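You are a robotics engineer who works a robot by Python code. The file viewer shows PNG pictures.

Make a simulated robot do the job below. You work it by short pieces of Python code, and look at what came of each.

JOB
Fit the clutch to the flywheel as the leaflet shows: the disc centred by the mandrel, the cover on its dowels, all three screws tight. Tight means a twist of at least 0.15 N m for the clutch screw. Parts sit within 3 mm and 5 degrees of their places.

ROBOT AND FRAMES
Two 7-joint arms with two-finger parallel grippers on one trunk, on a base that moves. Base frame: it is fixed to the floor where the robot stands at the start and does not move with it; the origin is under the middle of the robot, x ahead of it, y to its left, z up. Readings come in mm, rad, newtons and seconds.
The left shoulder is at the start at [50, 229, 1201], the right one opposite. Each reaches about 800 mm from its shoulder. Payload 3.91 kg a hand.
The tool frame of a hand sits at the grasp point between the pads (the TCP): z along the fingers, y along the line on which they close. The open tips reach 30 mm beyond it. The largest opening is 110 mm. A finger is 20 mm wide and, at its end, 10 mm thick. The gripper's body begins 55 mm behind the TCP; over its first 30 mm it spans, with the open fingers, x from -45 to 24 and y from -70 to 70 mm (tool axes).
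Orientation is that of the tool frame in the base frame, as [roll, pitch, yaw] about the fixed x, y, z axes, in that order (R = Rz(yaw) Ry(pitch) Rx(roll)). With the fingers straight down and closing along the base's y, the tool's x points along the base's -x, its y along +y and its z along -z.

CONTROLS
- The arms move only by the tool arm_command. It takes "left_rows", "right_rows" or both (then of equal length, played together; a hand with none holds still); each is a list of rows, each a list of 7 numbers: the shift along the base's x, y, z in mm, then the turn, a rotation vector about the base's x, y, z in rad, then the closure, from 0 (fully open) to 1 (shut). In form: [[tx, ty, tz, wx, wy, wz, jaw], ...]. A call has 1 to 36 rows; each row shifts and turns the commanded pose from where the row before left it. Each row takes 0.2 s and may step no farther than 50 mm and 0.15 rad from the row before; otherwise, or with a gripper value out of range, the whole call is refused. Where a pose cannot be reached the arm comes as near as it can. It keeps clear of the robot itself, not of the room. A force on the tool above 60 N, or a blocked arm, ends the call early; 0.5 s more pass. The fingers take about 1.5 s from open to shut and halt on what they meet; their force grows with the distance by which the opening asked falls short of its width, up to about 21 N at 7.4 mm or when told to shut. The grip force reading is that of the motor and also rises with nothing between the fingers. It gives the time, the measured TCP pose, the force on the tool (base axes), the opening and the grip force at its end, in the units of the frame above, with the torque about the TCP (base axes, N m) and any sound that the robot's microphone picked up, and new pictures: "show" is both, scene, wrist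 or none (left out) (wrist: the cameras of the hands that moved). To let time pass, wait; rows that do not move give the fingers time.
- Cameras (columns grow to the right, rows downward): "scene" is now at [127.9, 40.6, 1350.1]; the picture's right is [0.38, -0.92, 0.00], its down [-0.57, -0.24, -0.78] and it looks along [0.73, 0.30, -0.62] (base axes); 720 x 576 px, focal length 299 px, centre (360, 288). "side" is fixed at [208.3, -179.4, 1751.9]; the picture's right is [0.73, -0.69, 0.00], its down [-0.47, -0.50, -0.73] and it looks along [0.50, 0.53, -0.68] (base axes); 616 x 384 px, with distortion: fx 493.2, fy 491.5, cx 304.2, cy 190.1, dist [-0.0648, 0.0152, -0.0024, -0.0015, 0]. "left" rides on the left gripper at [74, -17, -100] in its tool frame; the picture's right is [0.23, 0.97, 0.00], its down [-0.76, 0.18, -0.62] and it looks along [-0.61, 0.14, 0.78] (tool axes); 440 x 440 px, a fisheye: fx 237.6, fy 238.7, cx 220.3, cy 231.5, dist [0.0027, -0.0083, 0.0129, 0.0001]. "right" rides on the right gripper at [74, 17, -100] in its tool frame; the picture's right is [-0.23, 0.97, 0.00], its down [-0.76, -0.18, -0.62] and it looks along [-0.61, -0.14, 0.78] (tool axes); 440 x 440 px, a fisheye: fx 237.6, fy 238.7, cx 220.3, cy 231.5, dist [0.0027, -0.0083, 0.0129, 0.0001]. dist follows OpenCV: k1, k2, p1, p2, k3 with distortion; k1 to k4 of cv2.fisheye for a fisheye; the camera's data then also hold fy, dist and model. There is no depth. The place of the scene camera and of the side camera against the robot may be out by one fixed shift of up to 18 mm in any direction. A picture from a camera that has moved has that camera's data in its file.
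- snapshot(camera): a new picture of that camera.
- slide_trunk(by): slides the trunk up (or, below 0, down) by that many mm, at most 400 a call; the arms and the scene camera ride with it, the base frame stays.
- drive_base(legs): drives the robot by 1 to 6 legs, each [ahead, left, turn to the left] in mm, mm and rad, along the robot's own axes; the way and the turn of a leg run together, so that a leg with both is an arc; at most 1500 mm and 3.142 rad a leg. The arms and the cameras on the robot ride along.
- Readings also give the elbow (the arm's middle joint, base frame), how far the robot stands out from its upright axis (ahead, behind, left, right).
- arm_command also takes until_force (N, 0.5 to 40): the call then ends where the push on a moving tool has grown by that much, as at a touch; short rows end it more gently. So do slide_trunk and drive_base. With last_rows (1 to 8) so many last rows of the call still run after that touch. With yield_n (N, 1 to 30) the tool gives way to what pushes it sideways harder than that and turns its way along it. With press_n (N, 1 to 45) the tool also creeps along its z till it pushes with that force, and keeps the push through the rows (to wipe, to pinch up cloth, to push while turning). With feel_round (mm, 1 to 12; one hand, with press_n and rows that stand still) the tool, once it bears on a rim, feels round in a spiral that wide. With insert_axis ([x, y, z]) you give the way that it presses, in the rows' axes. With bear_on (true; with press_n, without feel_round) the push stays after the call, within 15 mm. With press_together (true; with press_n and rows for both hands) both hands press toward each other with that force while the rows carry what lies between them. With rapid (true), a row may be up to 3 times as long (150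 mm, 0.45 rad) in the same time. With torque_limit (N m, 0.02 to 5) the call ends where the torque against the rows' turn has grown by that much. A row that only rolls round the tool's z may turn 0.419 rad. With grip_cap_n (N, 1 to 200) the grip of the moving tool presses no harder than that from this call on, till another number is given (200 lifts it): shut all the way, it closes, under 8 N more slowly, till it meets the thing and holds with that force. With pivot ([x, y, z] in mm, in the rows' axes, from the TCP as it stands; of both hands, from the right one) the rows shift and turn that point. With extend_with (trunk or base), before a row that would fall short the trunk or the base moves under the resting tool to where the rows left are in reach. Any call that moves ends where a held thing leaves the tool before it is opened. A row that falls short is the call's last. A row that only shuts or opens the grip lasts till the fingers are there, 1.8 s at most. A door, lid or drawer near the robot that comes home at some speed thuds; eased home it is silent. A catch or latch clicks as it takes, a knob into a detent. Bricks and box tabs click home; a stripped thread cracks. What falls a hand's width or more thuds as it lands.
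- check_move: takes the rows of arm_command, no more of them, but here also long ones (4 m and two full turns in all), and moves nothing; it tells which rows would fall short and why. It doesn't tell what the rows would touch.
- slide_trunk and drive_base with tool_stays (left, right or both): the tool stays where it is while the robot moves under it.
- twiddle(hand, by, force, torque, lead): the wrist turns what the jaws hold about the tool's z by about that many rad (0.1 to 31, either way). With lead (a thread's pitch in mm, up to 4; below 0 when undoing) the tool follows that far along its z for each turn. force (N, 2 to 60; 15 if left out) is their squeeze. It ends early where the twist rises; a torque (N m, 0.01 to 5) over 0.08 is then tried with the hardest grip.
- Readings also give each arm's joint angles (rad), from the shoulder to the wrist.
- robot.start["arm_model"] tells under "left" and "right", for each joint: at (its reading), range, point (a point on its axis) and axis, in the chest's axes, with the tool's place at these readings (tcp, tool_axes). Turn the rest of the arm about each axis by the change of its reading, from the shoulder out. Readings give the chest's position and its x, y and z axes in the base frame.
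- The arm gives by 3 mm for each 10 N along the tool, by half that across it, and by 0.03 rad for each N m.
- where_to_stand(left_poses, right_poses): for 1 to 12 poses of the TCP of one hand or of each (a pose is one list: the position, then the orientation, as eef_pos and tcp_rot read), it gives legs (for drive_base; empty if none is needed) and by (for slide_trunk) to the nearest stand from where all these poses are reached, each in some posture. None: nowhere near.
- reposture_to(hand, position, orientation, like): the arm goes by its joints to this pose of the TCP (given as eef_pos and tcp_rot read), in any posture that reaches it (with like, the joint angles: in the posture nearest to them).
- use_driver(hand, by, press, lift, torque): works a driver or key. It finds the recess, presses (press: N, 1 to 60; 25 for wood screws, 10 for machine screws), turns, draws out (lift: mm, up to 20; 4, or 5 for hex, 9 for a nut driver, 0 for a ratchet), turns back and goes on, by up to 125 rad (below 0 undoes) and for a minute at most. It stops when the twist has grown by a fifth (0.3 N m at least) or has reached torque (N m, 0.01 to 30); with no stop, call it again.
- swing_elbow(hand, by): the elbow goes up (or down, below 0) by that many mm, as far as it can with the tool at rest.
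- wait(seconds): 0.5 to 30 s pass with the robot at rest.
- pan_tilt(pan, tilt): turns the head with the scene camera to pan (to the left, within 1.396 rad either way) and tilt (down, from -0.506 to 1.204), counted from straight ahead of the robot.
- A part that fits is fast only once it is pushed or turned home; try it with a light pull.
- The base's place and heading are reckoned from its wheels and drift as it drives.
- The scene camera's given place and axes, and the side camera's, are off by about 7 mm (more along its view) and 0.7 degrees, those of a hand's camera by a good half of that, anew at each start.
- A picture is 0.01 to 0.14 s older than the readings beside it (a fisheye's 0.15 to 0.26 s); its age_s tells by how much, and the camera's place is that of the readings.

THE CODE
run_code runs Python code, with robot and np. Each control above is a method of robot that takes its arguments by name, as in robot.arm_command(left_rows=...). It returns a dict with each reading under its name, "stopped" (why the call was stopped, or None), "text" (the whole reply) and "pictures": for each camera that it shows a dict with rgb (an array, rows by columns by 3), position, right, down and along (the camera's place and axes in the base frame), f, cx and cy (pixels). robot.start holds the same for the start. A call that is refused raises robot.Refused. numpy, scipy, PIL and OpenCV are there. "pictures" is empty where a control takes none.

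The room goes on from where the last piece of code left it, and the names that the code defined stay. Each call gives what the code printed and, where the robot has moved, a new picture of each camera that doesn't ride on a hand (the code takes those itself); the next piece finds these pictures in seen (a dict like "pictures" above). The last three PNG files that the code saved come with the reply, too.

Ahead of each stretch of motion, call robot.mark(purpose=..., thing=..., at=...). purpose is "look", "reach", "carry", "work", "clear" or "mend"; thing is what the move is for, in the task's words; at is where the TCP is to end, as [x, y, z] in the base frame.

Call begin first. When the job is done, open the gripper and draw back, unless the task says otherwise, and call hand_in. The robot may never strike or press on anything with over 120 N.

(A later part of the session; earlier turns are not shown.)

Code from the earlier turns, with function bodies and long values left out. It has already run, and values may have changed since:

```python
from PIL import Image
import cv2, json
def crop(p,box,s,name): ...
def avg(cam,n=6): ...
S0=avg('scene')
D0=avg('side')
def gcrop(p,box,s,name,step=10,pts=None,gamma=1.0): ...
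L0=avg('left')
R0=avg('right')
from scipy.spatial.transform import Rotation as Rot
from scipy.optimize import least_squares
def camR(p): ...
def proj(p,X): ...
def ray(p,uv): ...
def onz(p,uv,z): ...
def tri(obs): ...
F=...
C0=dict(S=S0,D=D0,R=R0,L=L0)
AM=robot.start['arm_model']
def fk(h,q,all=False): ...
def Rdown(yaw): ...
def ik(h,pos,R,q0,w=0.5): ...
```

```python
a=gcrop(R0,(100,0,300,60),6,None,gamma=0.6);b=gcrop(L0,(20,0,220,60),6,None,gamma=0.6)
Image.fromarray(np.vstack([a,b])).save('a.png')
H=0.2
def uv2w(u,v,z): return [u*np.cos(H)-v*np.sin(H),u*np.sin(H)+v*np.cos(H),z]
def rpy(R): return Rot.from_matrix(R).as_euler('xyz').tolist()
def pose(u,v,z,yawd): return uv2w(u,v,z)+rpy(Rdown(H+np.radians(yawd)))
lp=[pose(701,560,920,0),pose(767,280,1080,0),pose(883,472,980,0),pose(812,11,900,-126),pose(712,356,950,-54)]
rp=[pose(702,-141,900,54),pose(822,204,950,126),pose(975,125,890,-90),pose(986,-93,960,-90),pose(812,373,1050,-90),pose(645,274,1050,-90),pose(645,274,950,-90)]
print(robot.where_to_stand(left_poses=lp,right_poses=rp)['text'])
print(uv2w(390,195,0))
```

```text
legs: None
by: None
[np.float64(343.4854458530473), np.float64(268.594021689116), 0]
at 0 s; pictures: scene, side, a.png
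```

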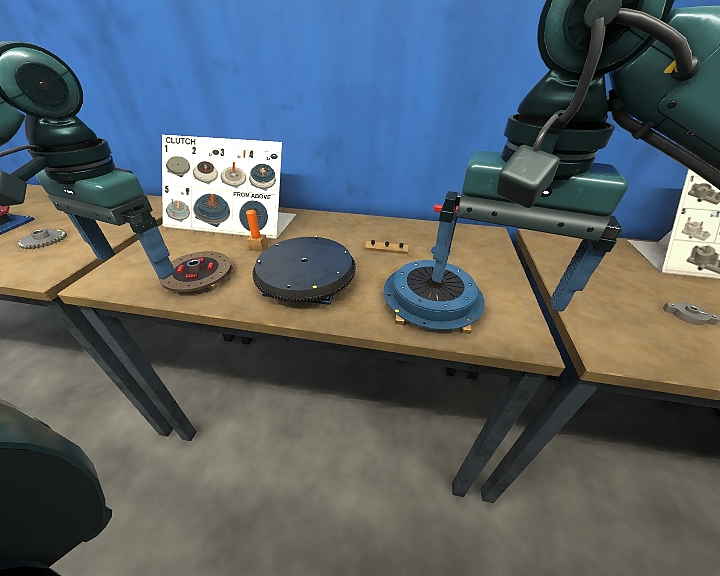

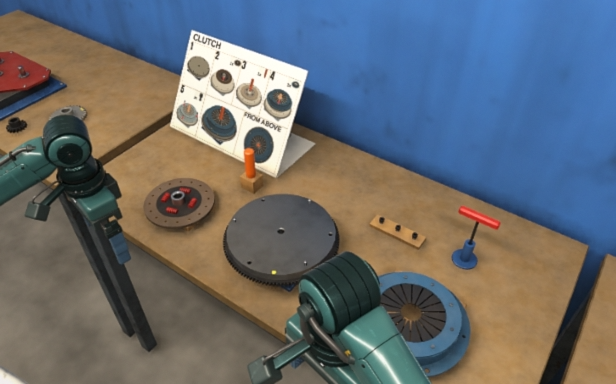

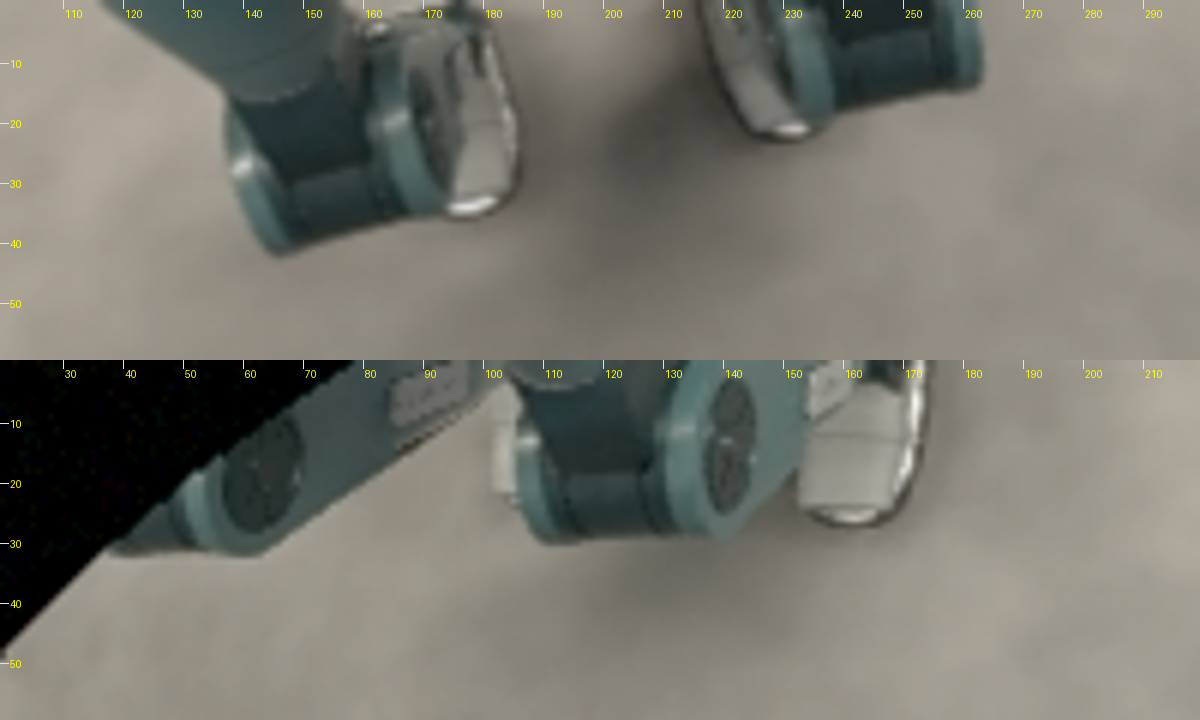

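```python
def legs_end(legs,st=(-2.4,-1.0,-0.001)):
    x,y,h=st
    for a,l,t in legs:
        if abs(t)>1e-6:
            dx=(a*np.sin(t)+l*(np.cos(t)-1))/t;dy=(a*(1-np.cos(t))+l*np.sin(t))/t
        else: dx,dy=a,l
        x+=dx*np.cos(h)-dy*np.sin(h);y+=dx*np.sin(h)+dy*np.cos(h);h+=t
    return x,y,h
def wts(l,r):
    kw={}
    if l:kw['left_poses']=l
    if r:kw['right_poses']=r
    o=robot.where_to_stand(**kw)
    if o['legs'] is None: return None
    x,y,h=legs_end(o['legs']);return o['legs'],o['by'],np.round([x*np.cos(H)+y*np.sin(H),-x*np.sin(H)+y*np.cos(H),h],2)
import time
for name,l,r in [('discmand',lp[:3],[]),('cover',lp[3:],rp[:2]),('coverpick',lp[3:4],rp[:1]),('coverplace',lp[4:],rp[1:2]),('screws',[],rp[2:]),('left',lp,[]),('s1',[],rp[2:4]),('holes',[],rp[4:])]:
    t=time.time();print(name,wts(l,r),time.time()-t)
```

```text
discmand ([[300.0, 150.0, 0.0]], 0.0, array([321.36,  86.58,  -0.  ])) 0.3304729461669922
cover ([[375.0, 150.0, 0.0], [0.0, 0.0, 0.262]], 0.0, array([394.85,  71.61,   0.26])) 0.3548130989074707
coverpick ([[300.0, 0.0, 0.0]], 0.0, array([291.41, -60.4 ,  -0.  ])) 0.5037813186645508
coverplace ([[300.0, 375.0, 0.0]], 0.0, array([366.28, 307.05,  -0.  ])) 0.4544980525970459
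screws ([[300.0, 150.0, 0.0], [0.0, 0.0, 1.047]], 0.0, array([321.36,  86.58,   1.05])) 0.44794750213623047
left ([[375.0, 75.0, 0.0]], 0.0, array([379.87,  -1.88,  -0.  ])) 0.4366111755371094
s1 ([[300.0, 150.0, 0.0], [0.0, 0.0, 1.047]], 0.0, array([321.36,  86.58,   1.05])) 0.6129424571990967
holes ([[300.0, 450.0, 0.0]], 0.0, array([381.25, 380.54,  -0.  ])) 0.4463977813720703
at 0 s; pictures: scene, side
```

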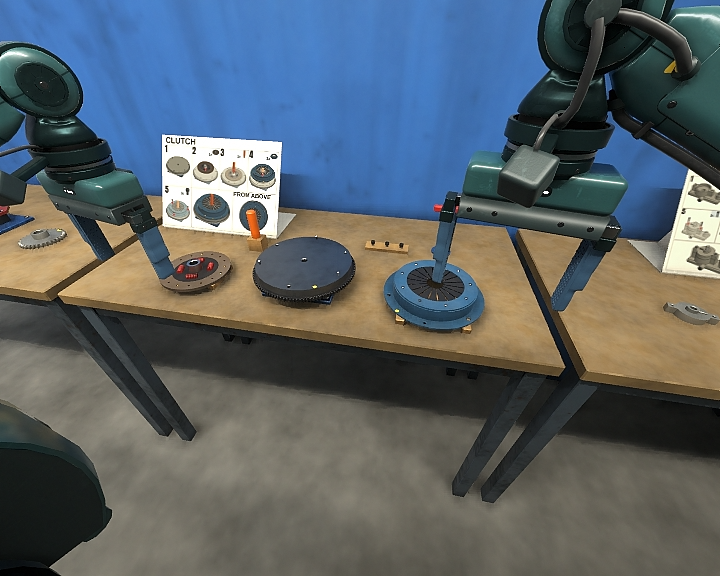

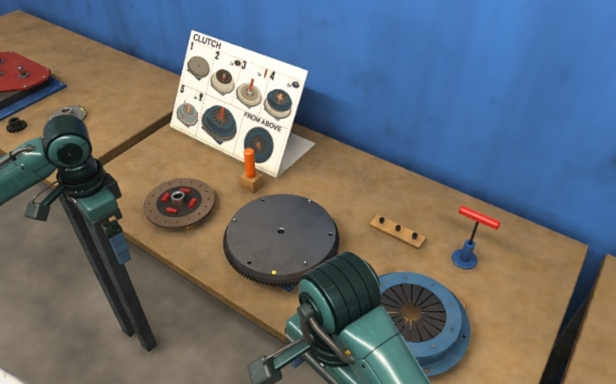

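```python
last=robot.start
def cur(h,r=None):
    r=r or last
    return np.array(r[h+'_eef_pos'],float),Rot.from_euler('xyz',r[h+'_tcp_rot']).as_matrix()
def chk_rel(u0,v0,L=None,Rr=None):
    kw={}
    for h,W in (('left',L),('right',Rr)):
        if not W: continue
        p,_=cur(h);y=0;rows=[]
        for u,v,z,yd in W:
            q=np.array([u-u0,v-v0,z]);rows.append(list(q-p)+[0,0,np.radians(yd-y),0]);p=q;y=yd
        kw[h+'_rows']=[[float(x) for x in r] for r in rows]
    return robot.check_move(**kw)['text']
for u0,v0 in [(400,190)]:
    print(chk_rel(u0,v0,L=[(701,560,920,0),(767,280,960,0),(767,280,1080,0),(883,472,1060,0),(883,472,980,0),(812,11,1080,-126),(812,11,900,-126)]))
    print(chk_rel(u0,v0,Rr=[(975,125,890,-90),(986,-93,960,-90),(812,373,1050,-90),(812,373,950,-90),(645,274,1050,-90),(645,274,950,-90)]))
    print(chk_rel(u0,v0,L=[(767,300,1080,0),(812,11,1000,-126),(812,11,900,-126),(812,11,1050,-126),(762,201,1050,-90),(712,356,1050,-54),(712,356,950,-54)],Rr=[(702,-141,1100,-200),(702,-141,1000,-306),(702,-141,900,-306),(702,-141,1050,-306),(762,14,1050,-270),(822,204,1050,-234),(822,204,950,-234)]))
```

```text
left hand would fall short: row 6, 7 (row 6: the arm would meet the other arm; short by 283.0 mm and 1.309 rad; another posture of the arm reaches the last pose; with extend_with the robot looks for a place from which the rows are in reach)
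every row is in reach
right hand would fall short: row 3, 4, 5 (row 3: joint 7 at its end (1 is at the shoulder); short by 99.0 mm and 0.0 rad; another posture of the arm reaches the last pose; with extend_with the robot looks for a place from which the rows are in reach)
at 0 s; pictures: scene, side
```

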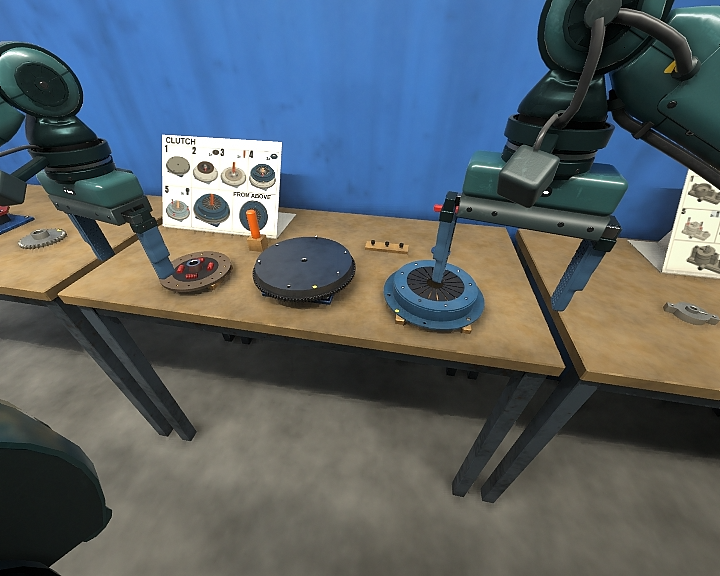

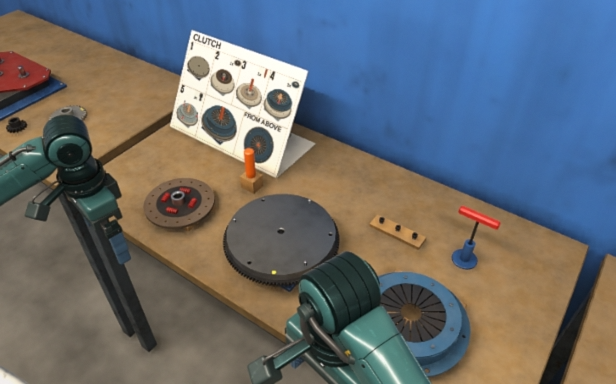

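```python
p,Rl=cur('left')
for z in (700,760,820):
  for yy in (0,100):
    rows=[list(np.array([330,yy,z])-p)+[0,0,-np.pi,1]]+[[-15,0,0,0,0,0,1]]*16
    rows=[[float(x) for x in r] for r in rows]
    print(z,yy,robot.check_move(left_rows=rows,right_rows=[[0,-400,0,0,0,-1.0,0]]+[[0,0,0,0,0,0,0]]*16)['text'])
# table edge by two cameras
for z in (835,845,855):
    E=[onz(S0,uv,z) for uv in [(60,294),(563,367)]]+[onz(D0,(135,241),z),onz(D0,(228,299),z),onz(L0,(200,197.5),z),onz(R0,(225,199),z)]
    print(z,[round(e[0]*np.cos(H)+e[1]*np.sin(H)) for e in E])
```

```text
700 0 left hand would fall short: row 12, 13, 14, 15, 16, 17 (row 12: the arm would meet the robot's body; short by 9.0 mm and 0.0 rad; no clear posture reaches the last pose from here; it does with the base -100.0 mm ahead and 0.0 to the left; with extend_with the robot looks for a place from which the rows are in reach)
700 100 left hand would fall short: row 12, 13, 14, 15, 16, 17 (row 12: the arm would meet the robot's body; short by 9.0 mm and 0.0 rad; no clear posture reaches the last pose from here; it does with the base -100.0 mm ahead and 0.0 to the left; with extend_with the robot looks for a place from which the rows are in reach)
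760 0 left hand would fall short: row 12, 13, 14, 15, 16, 17 (row 12: the arm would meet the robot's body; short by 8.0 mm and 0.0 rad; no clear posture reaches the last pose from here; it does with the base -100.0 mm ahead and 0.0 to the left; with extend_with the robot looks for a place from which the rows are in reach)
760 100 left hand would fall short: row 12, 13, 14, 15, 16, 17 (row 12: the arm would meet the robot's body; short by 8.0 mm and 0.0 rad; no clear posture reaches the last pose from here; it does with the base -100.0 mm ahead and 0.0 to the left; with extend_with the robot looks for a place from which the rows are in reach)
820 0 left hand would fall short: row 14, 15, 16, 17 (row 14: the arm would meet the robot's body; short by 17.0 mm and 0.0 rad; no clear posture reaches the last pose from here; it does with the base -71.0 mm ahead and 71.0 to the left; with extend_with the robot looks for a place from which the rows are in reach)
820 100 left hand would fall short: row 14, 15, 16, 17 (row 14: the arm would meet the robot's body; short by 17.0 mm and 0.0 rad; no clear posture reaches the last pose from here; it does with the base -71.0 mm ahead and 71.0 to the left; with extend_with the robot looks for a place from which the rows are in reach)
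835 [594, 593, 578, 584, 584, 579]
845 [585, 584, 574, 579, 579, 573]
855 [576, 575, 569, 575, 573, 568]
at 0 s; pictures: scene, side
```

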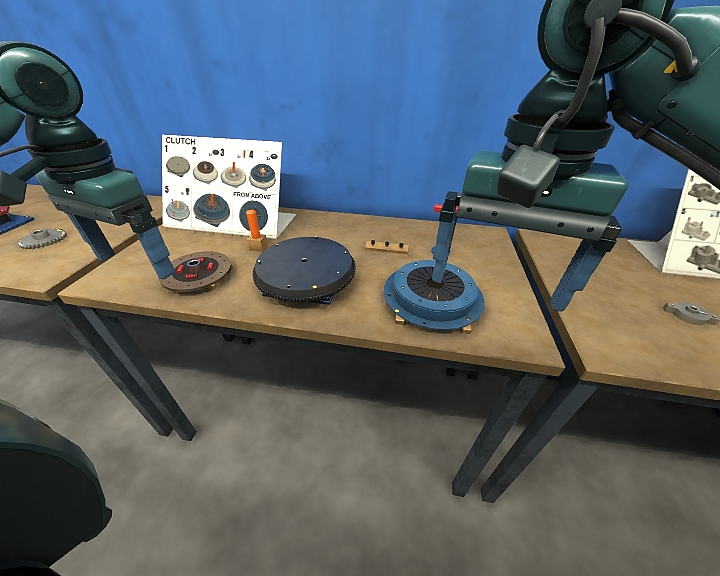

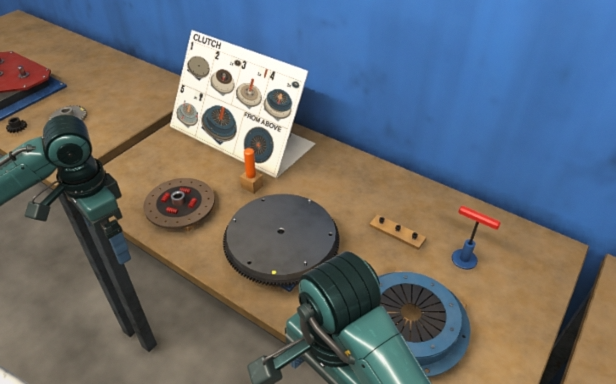

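```python
tx,ty,_=uv2w(400,190,0);t=0.201
d=np.array([tx+2.4,ty+1.0])
M=np.array([[np.sin(t),np.cos(t)-1],[1-np.cos(t),np.sin(t)]])/t
a,l=np.linalg.solve(M,d);print(a,l)
robot.mark(purpose='reach',thing='disc',at=[float(x) for x in uv2w(746,665,1121)])
last=robot.drive_base(legs=[[float(a),float(l),t]])
print(last['text'])
L1=avg('left');R1=avg('right');S1=avg('scene');D1=avg('side')
Image.fromarray(np.hstack([L1['rgb'],R1['rgb']])).resize((1760,880),Image.BICUBIC).save('c.png')
```

```text
382.2791767497689 229.9356452268535
time: 3.0
left_eef_pos: [594.0, 793.1, 1121.9]
left_tcp_rot: [3.141, 0.0, -2.947]
left_force: [-0.5, 1.3, 0.1]
left_wrist_torque: [0.03, -0.02, 0.03]
left_width: 110.2
left_gripper_force: 0.0
left_joint angles: [0.414, 1.571, -0.052, 1.852, 1.676, -1.918, 0.302]
left_elbow: [312.3, 802.2, 1205.8]
right_eef_pos: [756.9, 339.8, 1170.6]
right_tcp_rot: [3.141, -0.001, -2.949]
right_force: [0.1, 0.3, -0.4]
right_wrist_torque: [-0.01, -0.02, 0.02]
right_width: 109.9
right_gripper_force: 0.0
right_joint angles: [1.649, 0.18, -1.152, 1.567, -1.487, 2.002, -1.719]
right_elbow: [747.8, 69.1, 1233.1]
trunk travel left (down, up): [-421.0, 82.0]
robot x, y, heading: [348.3, 260.6, 0.192]
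stands out: [462.0, 295.0, 594.0, 330.0]
chest position: [349.1, 261.1, 1201.1]
chest axes: [[0.9813, 0.1926, -0.0003], [-0.1926, 0.9813, -0.0001], [0.0003, 0.0002, 1.0]]
head pan, tilt: [0.391, 0.668]
at 3 s; pictures: scene, side, c.png
```

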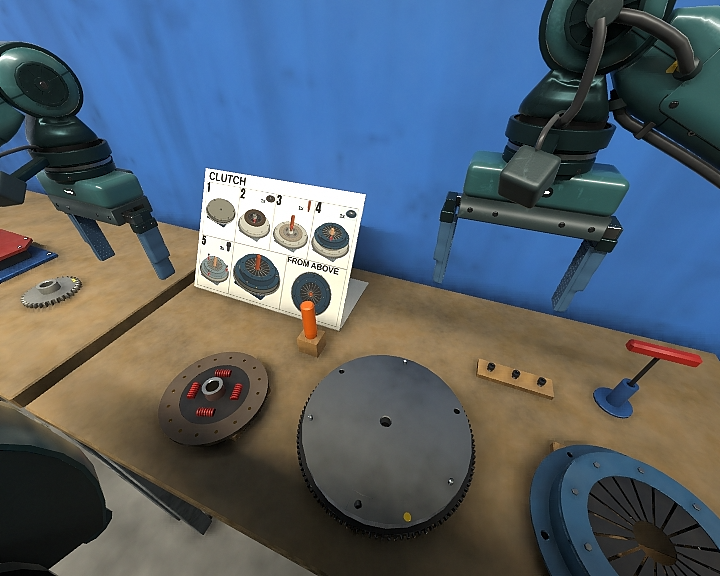

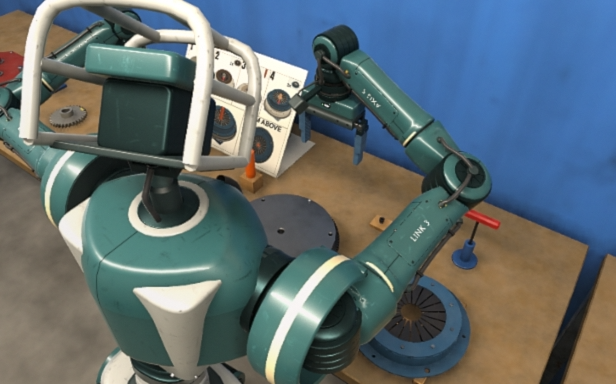

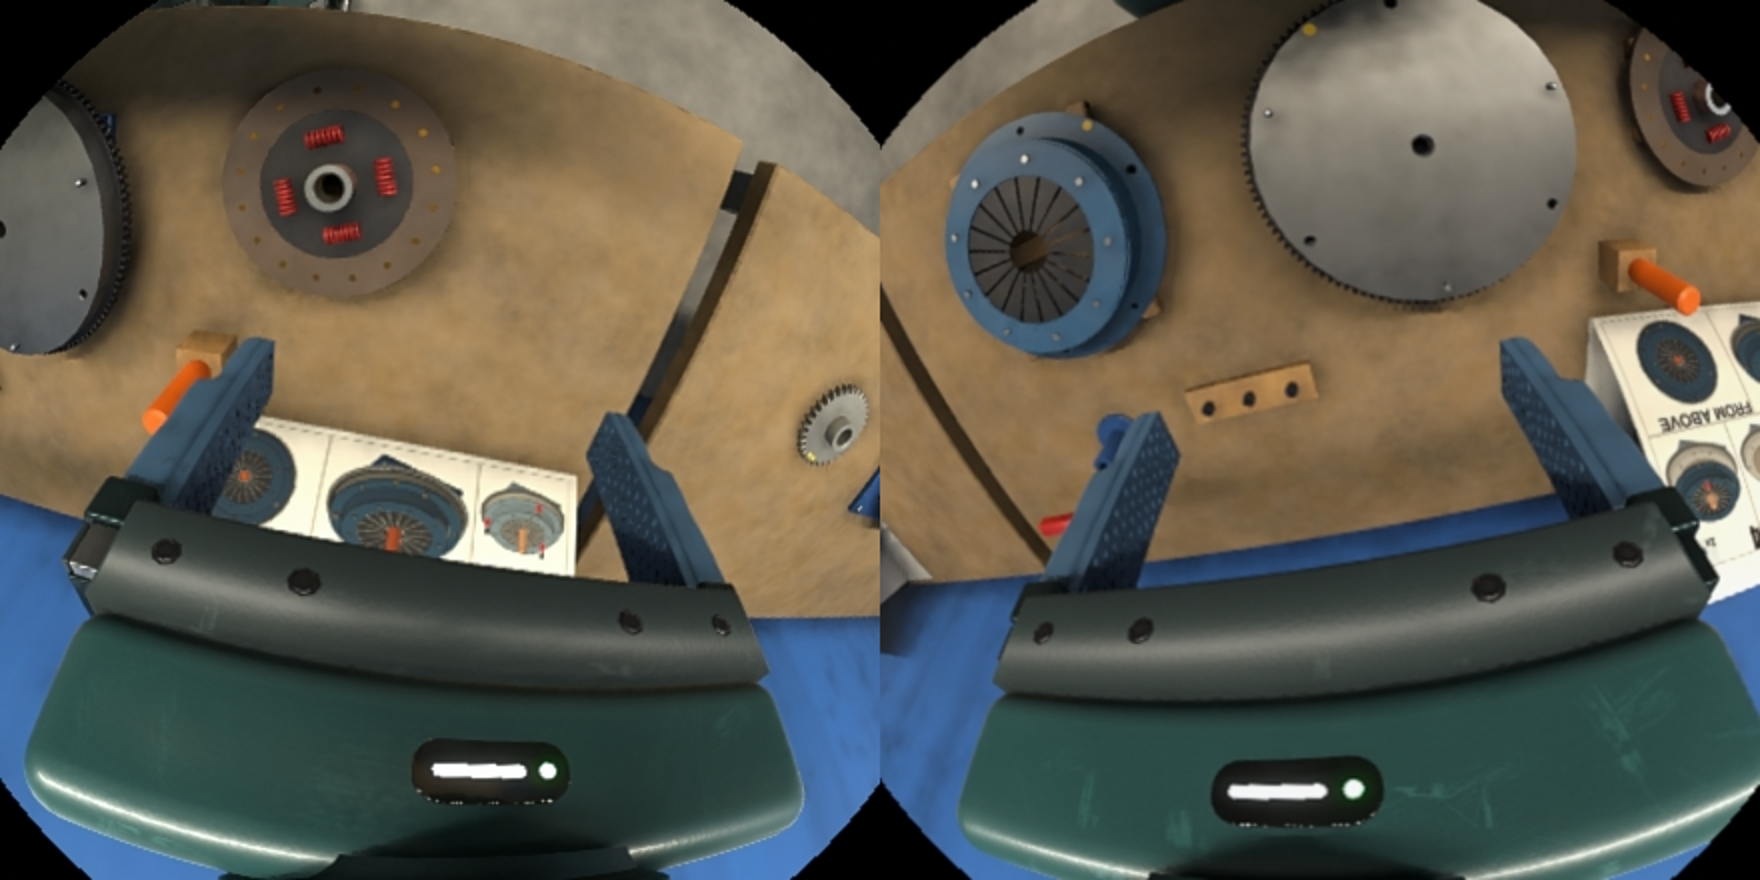

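```python
ST1=last
gcrop(S1,(185,160,375,335),7,'a.png')
gcrop(S1,(285,290,485,550),6,'b.png')
gcrop(S1,(470,325,720,576),6,'c.png')
```

```text
at 3 s; pictures: a.png, b.png, c.png
```

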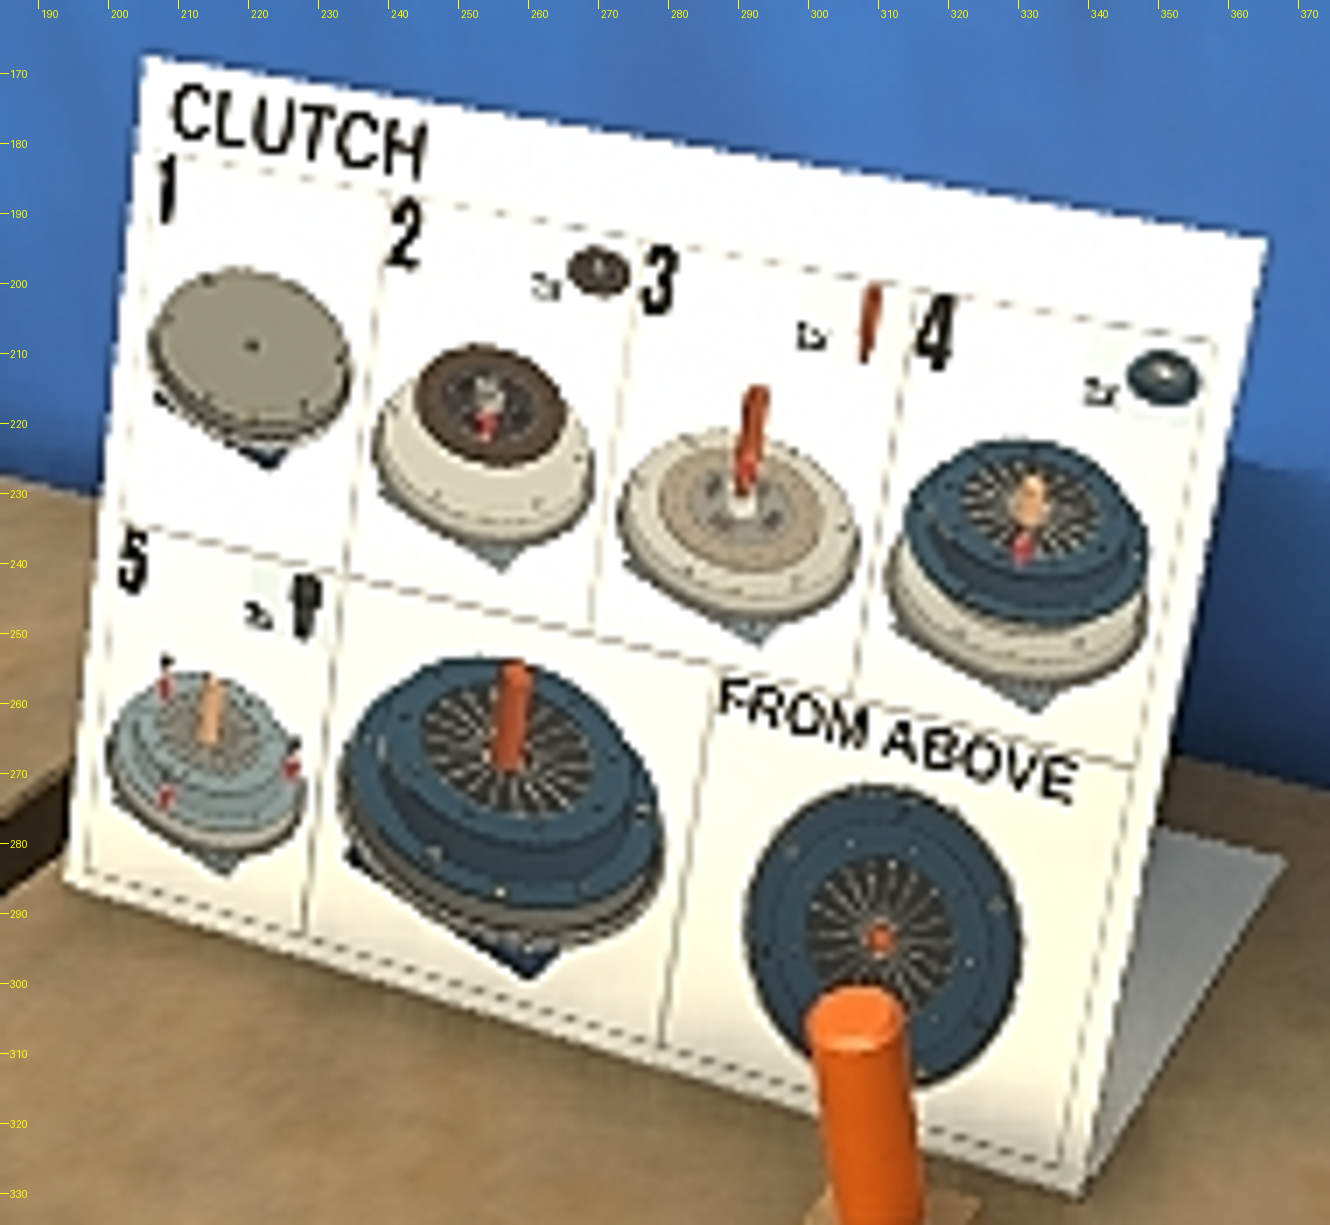

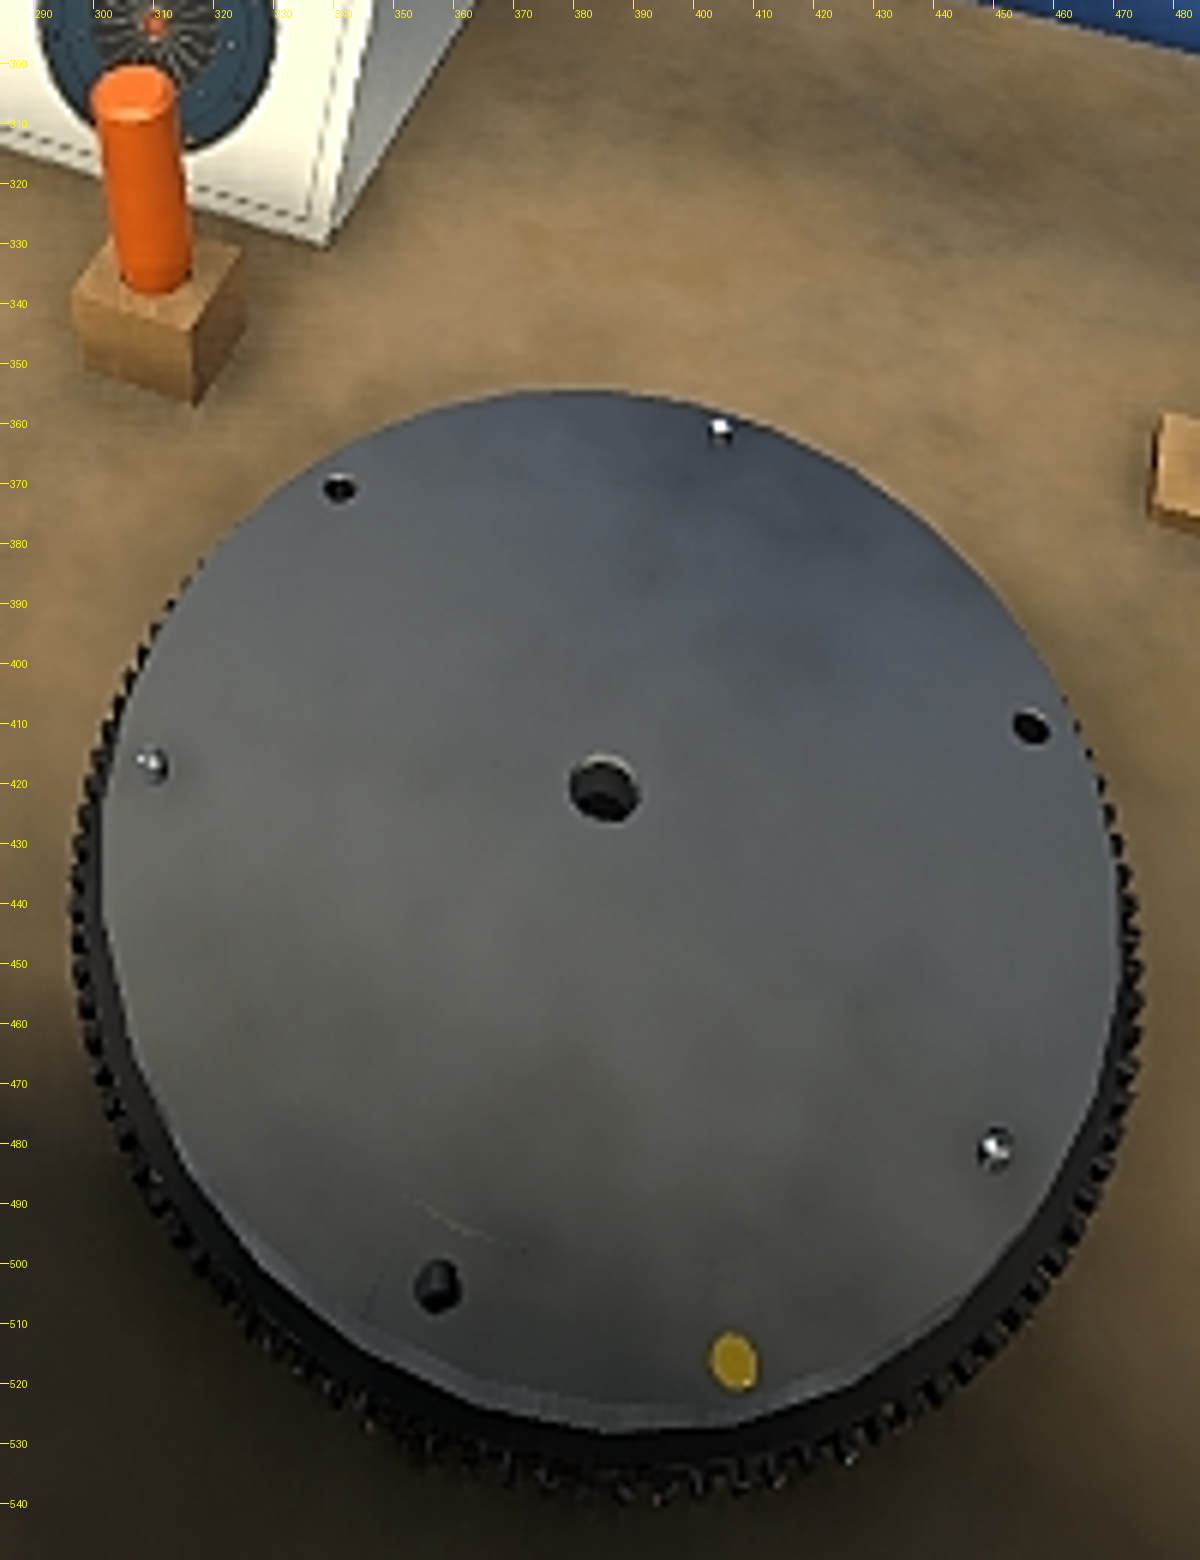

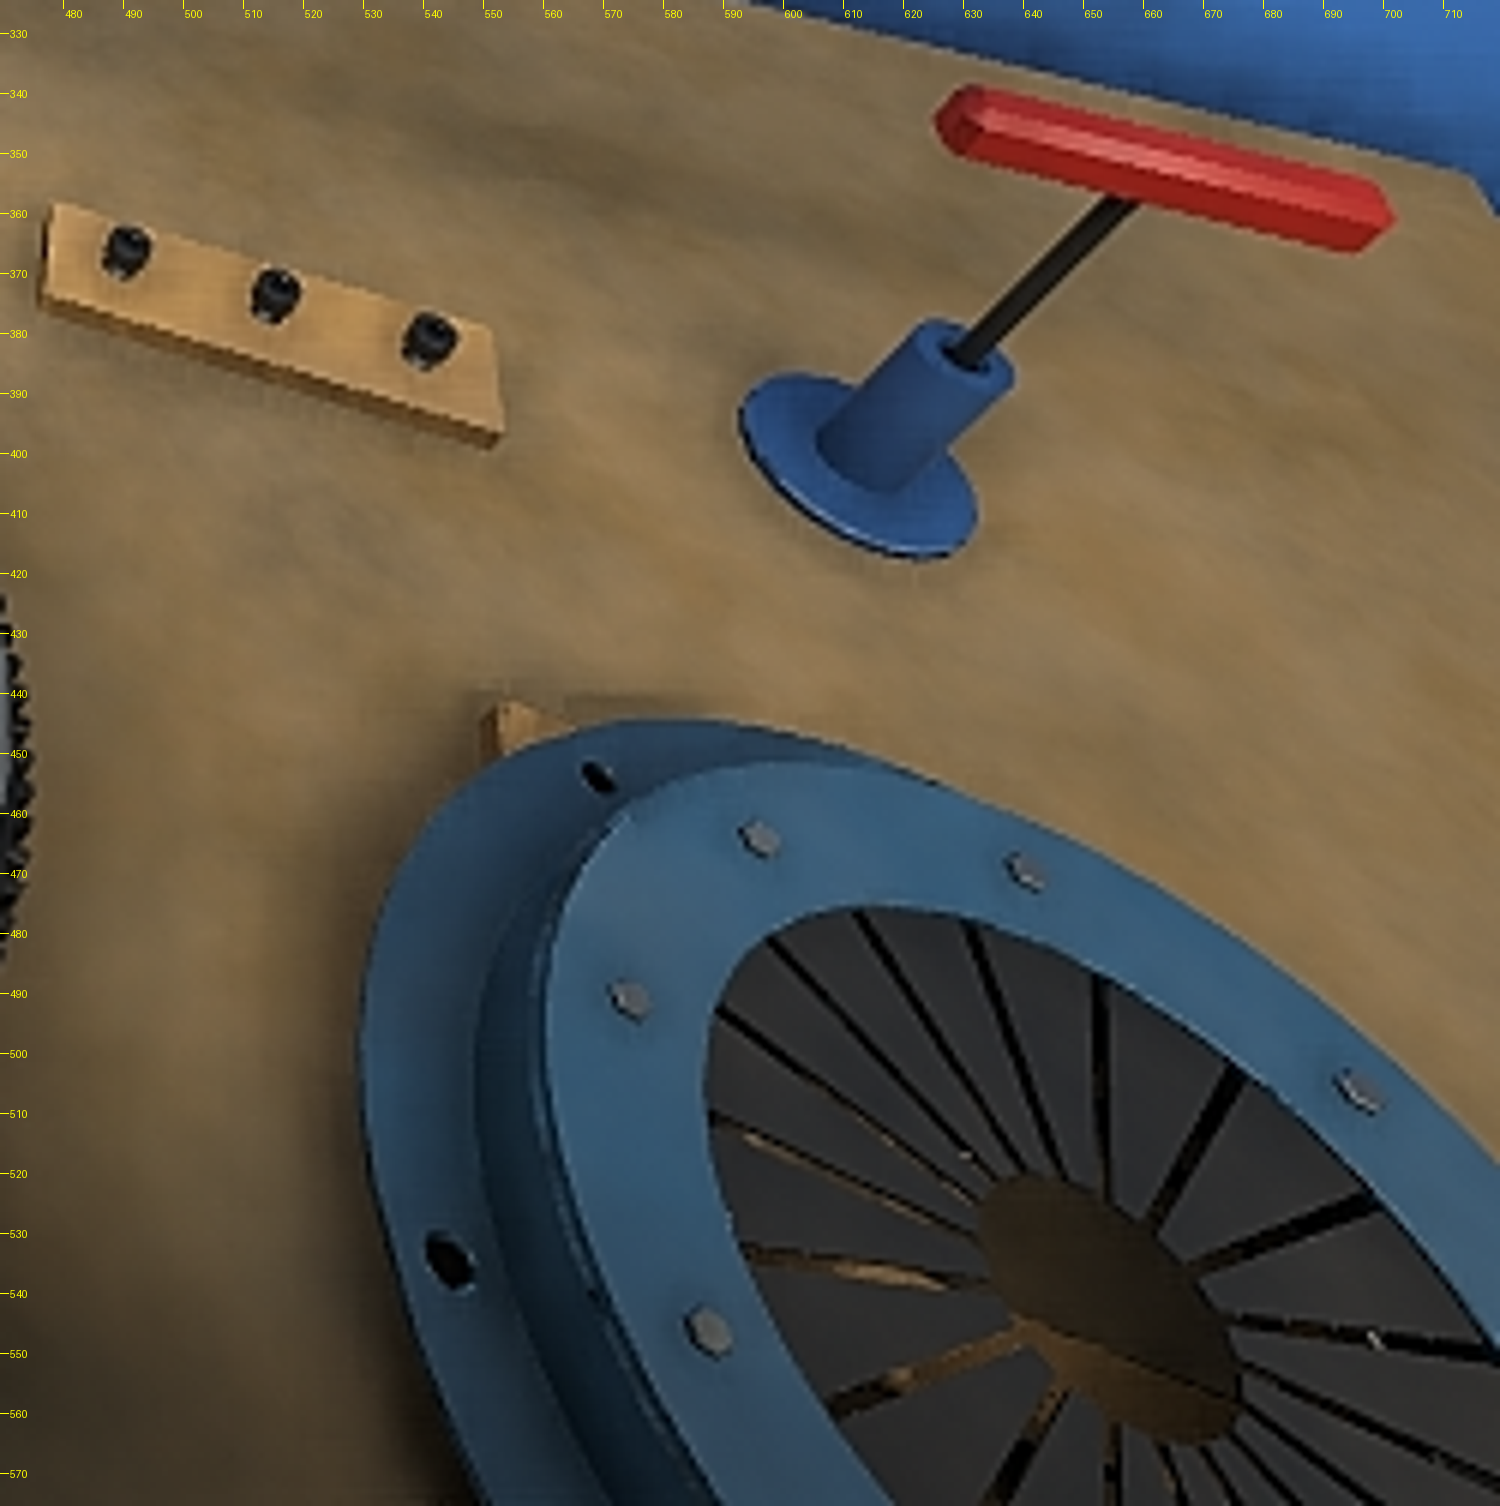

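```python
gcrop(R1,(20,40,230,280),6,'a.png')
gcrop(R1,(170,0,440,170),6,'b.png')
gcrop(L1,(0,20,240,230),6,'c.png')
```

```text
at 3 s; pictures: a.png, b.png, c.png
```

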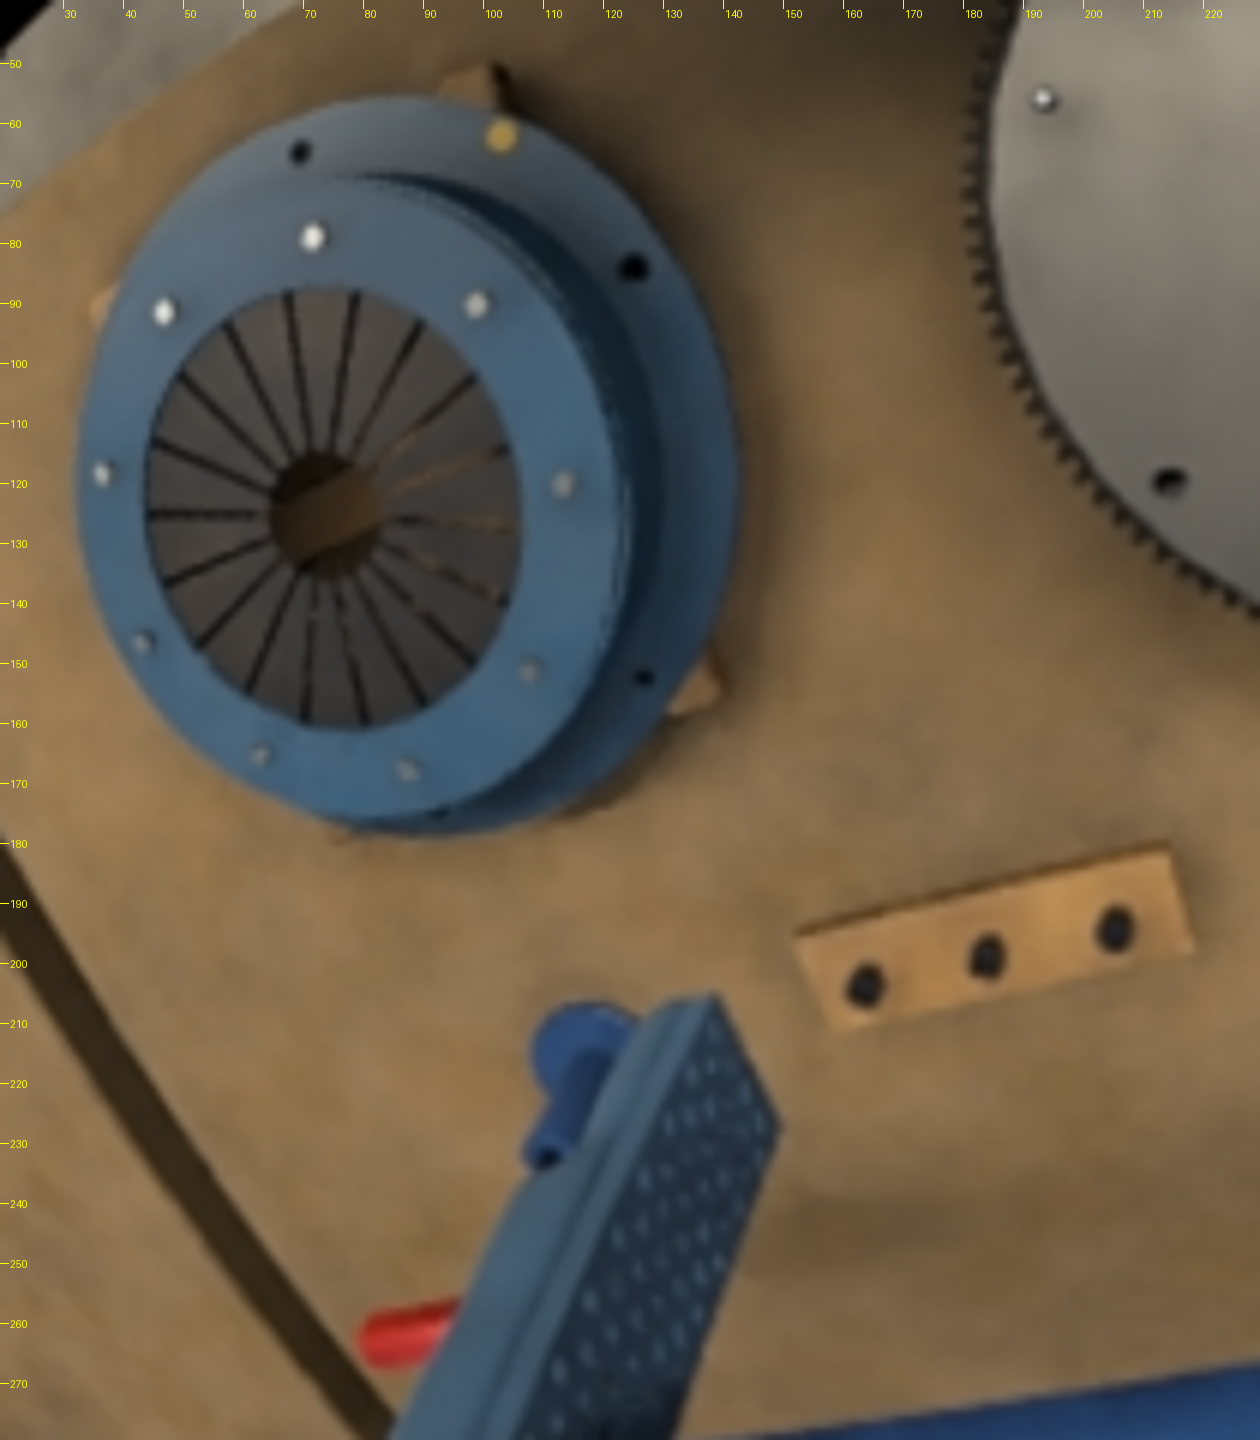

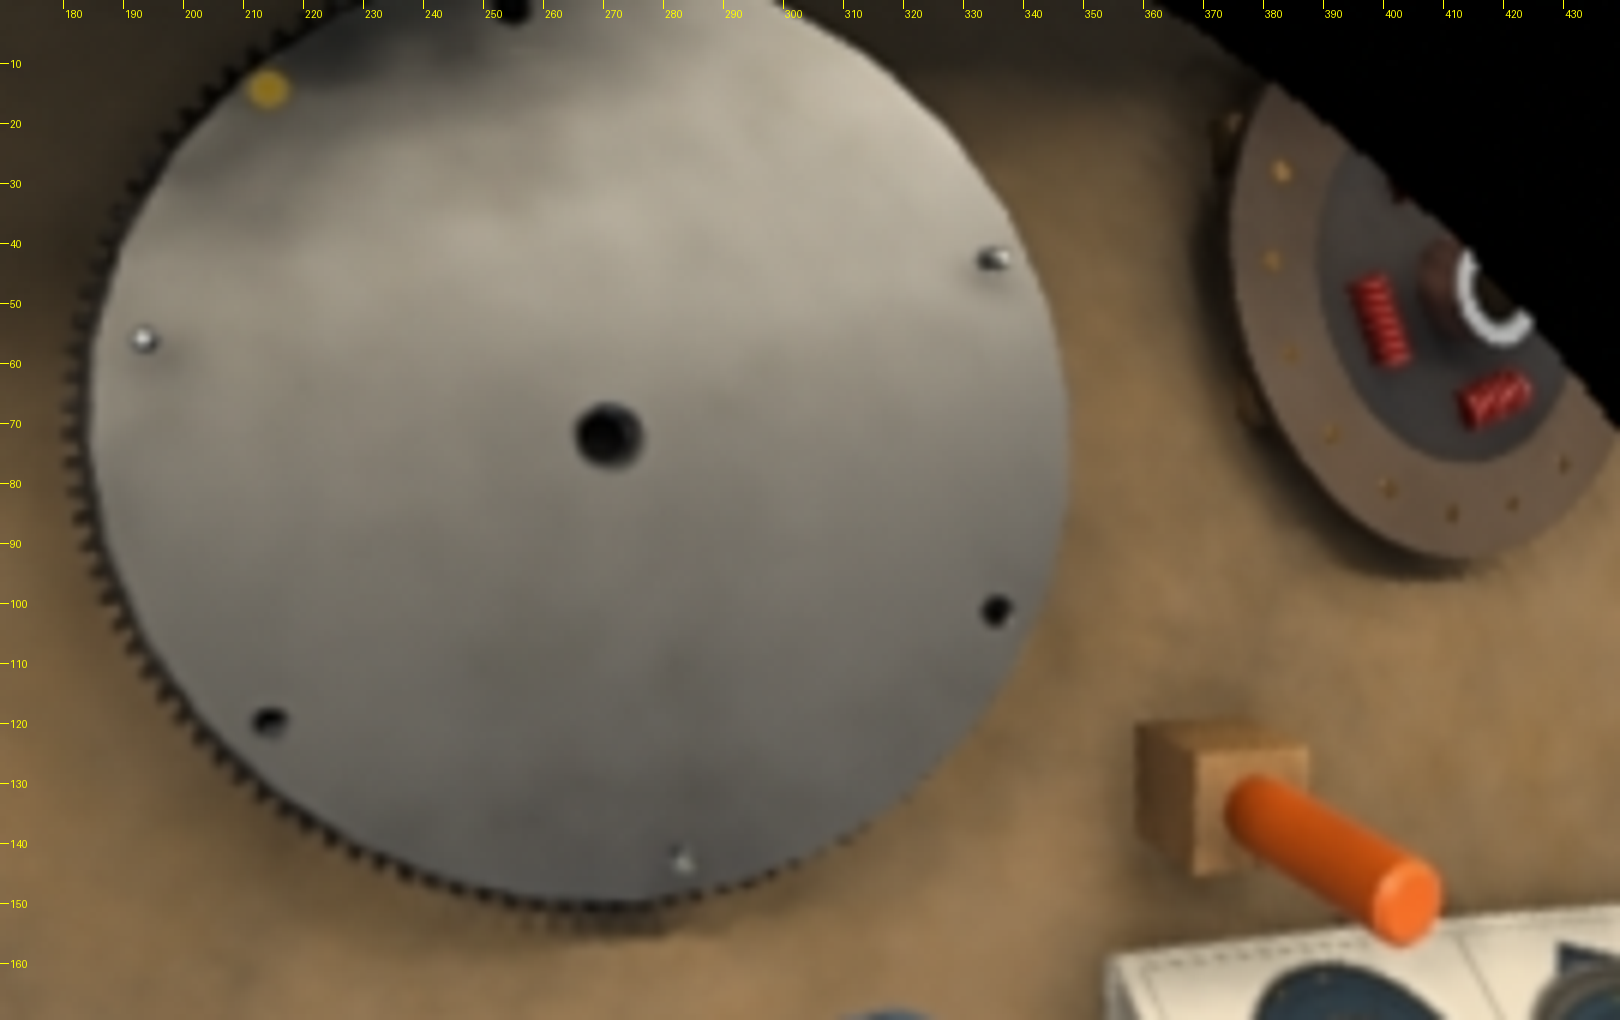

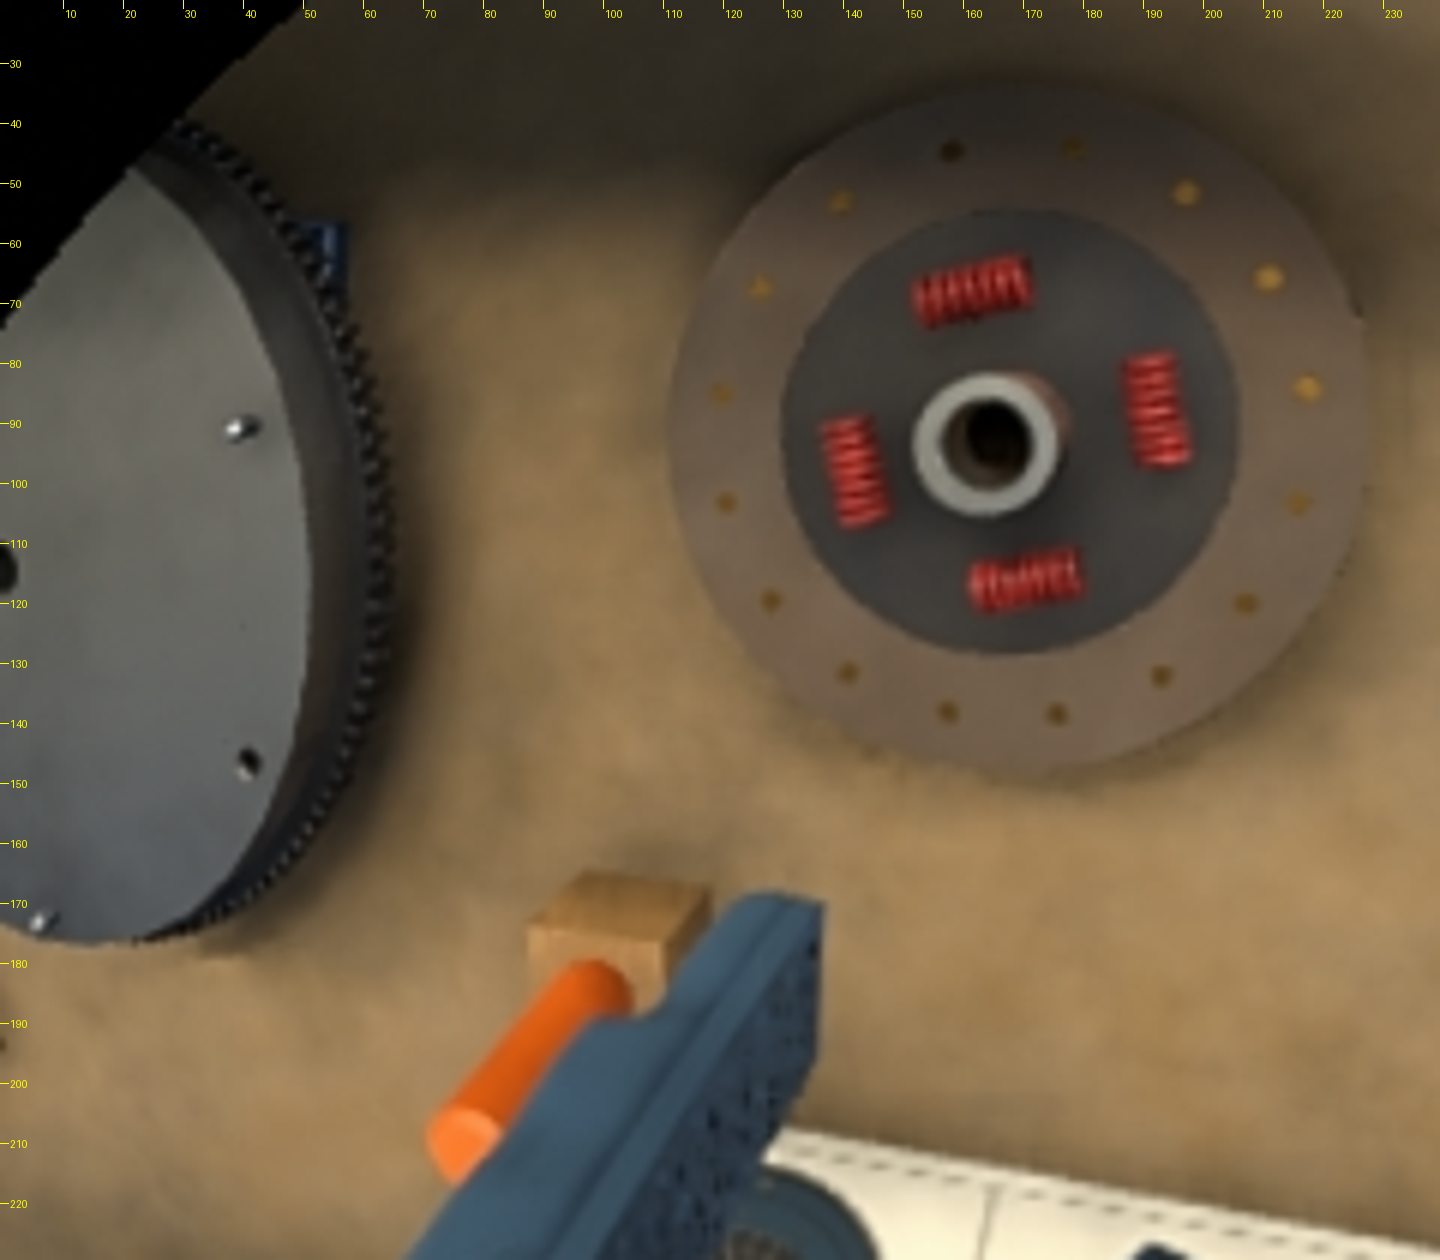

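```python
def sheet(items,name,cols=2):
    W=max(i.width for i in items);Hh=max(i.height for i in items)
    im=Image.new('RGB',(W*cols,Hh*((len(items)+cols-1)//cols)))
    for k,i in enumerate(items): im.paste(i,((k%cols)*W,(k//cols)*Hh))
    im.save(name)
def toolpts(h,r,T): 
    p,R=cur(h,r);return p+np.atleast_2d(T)@R.T
tipc=np.array([[sx*10,sy*55,30] for sy in(-1,1) for sx in(1,-1)])
its=[]
for h,p in(('left',L1),('right',R1)):
    q=proj(p,toolpts(h,ST1,tipc));print(h,q)
    pp,R=cur(h,ST1);print(R.T@(p['position']-pp))
    for k in(0,2):
        c=q[k:k+2].mean(0).astype(int)
        its.append(gcrop(p,(c[0]-30,c[1]-30,c[0]+30,c[1]+30),12,None,step=5,pts=q,gamma=0.7))
sheet(its,'a.png')
its=[]
for h in('left','right'):
    q=proj(S1,toolpts(h,ST1,tipc));print(h,q)
    for k in(0,2):
        c=q[k:k+2].mean(0).astype(int)
        its.append(gcrop(S1,(c[0]-25,c[1]-30,c[0]+25,c[1]+20),14,None,step=5,pts=q,gamma=0.7))
sheet(its,'b.png')
gcrop(S1,(150,340,280,455),10,'c.png',gamma=0.7)
```

```text
left [[141.27 167.32]
 [139.62 195.02]
 [307.86 202.54]
 [296.37 225.68]]
[  73.82  -20.25 -100.81]
right [[135.75 202.88]
 [147.14 226.03]
 [302.68 168.06]
 [304.07 195.61]]
[  74.79   18.29 -100.51]
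left [[166.69 284.51]
 [178.32 276.77]
 [113.72 267.69]
 [126.17 261.01]]
right [[552.83 315.49]
 [551.21 303.43]
 [443.22 289.51]
 [446.3  279.66]]
at 3 s; pictures: a.png, b.png, c.png
```

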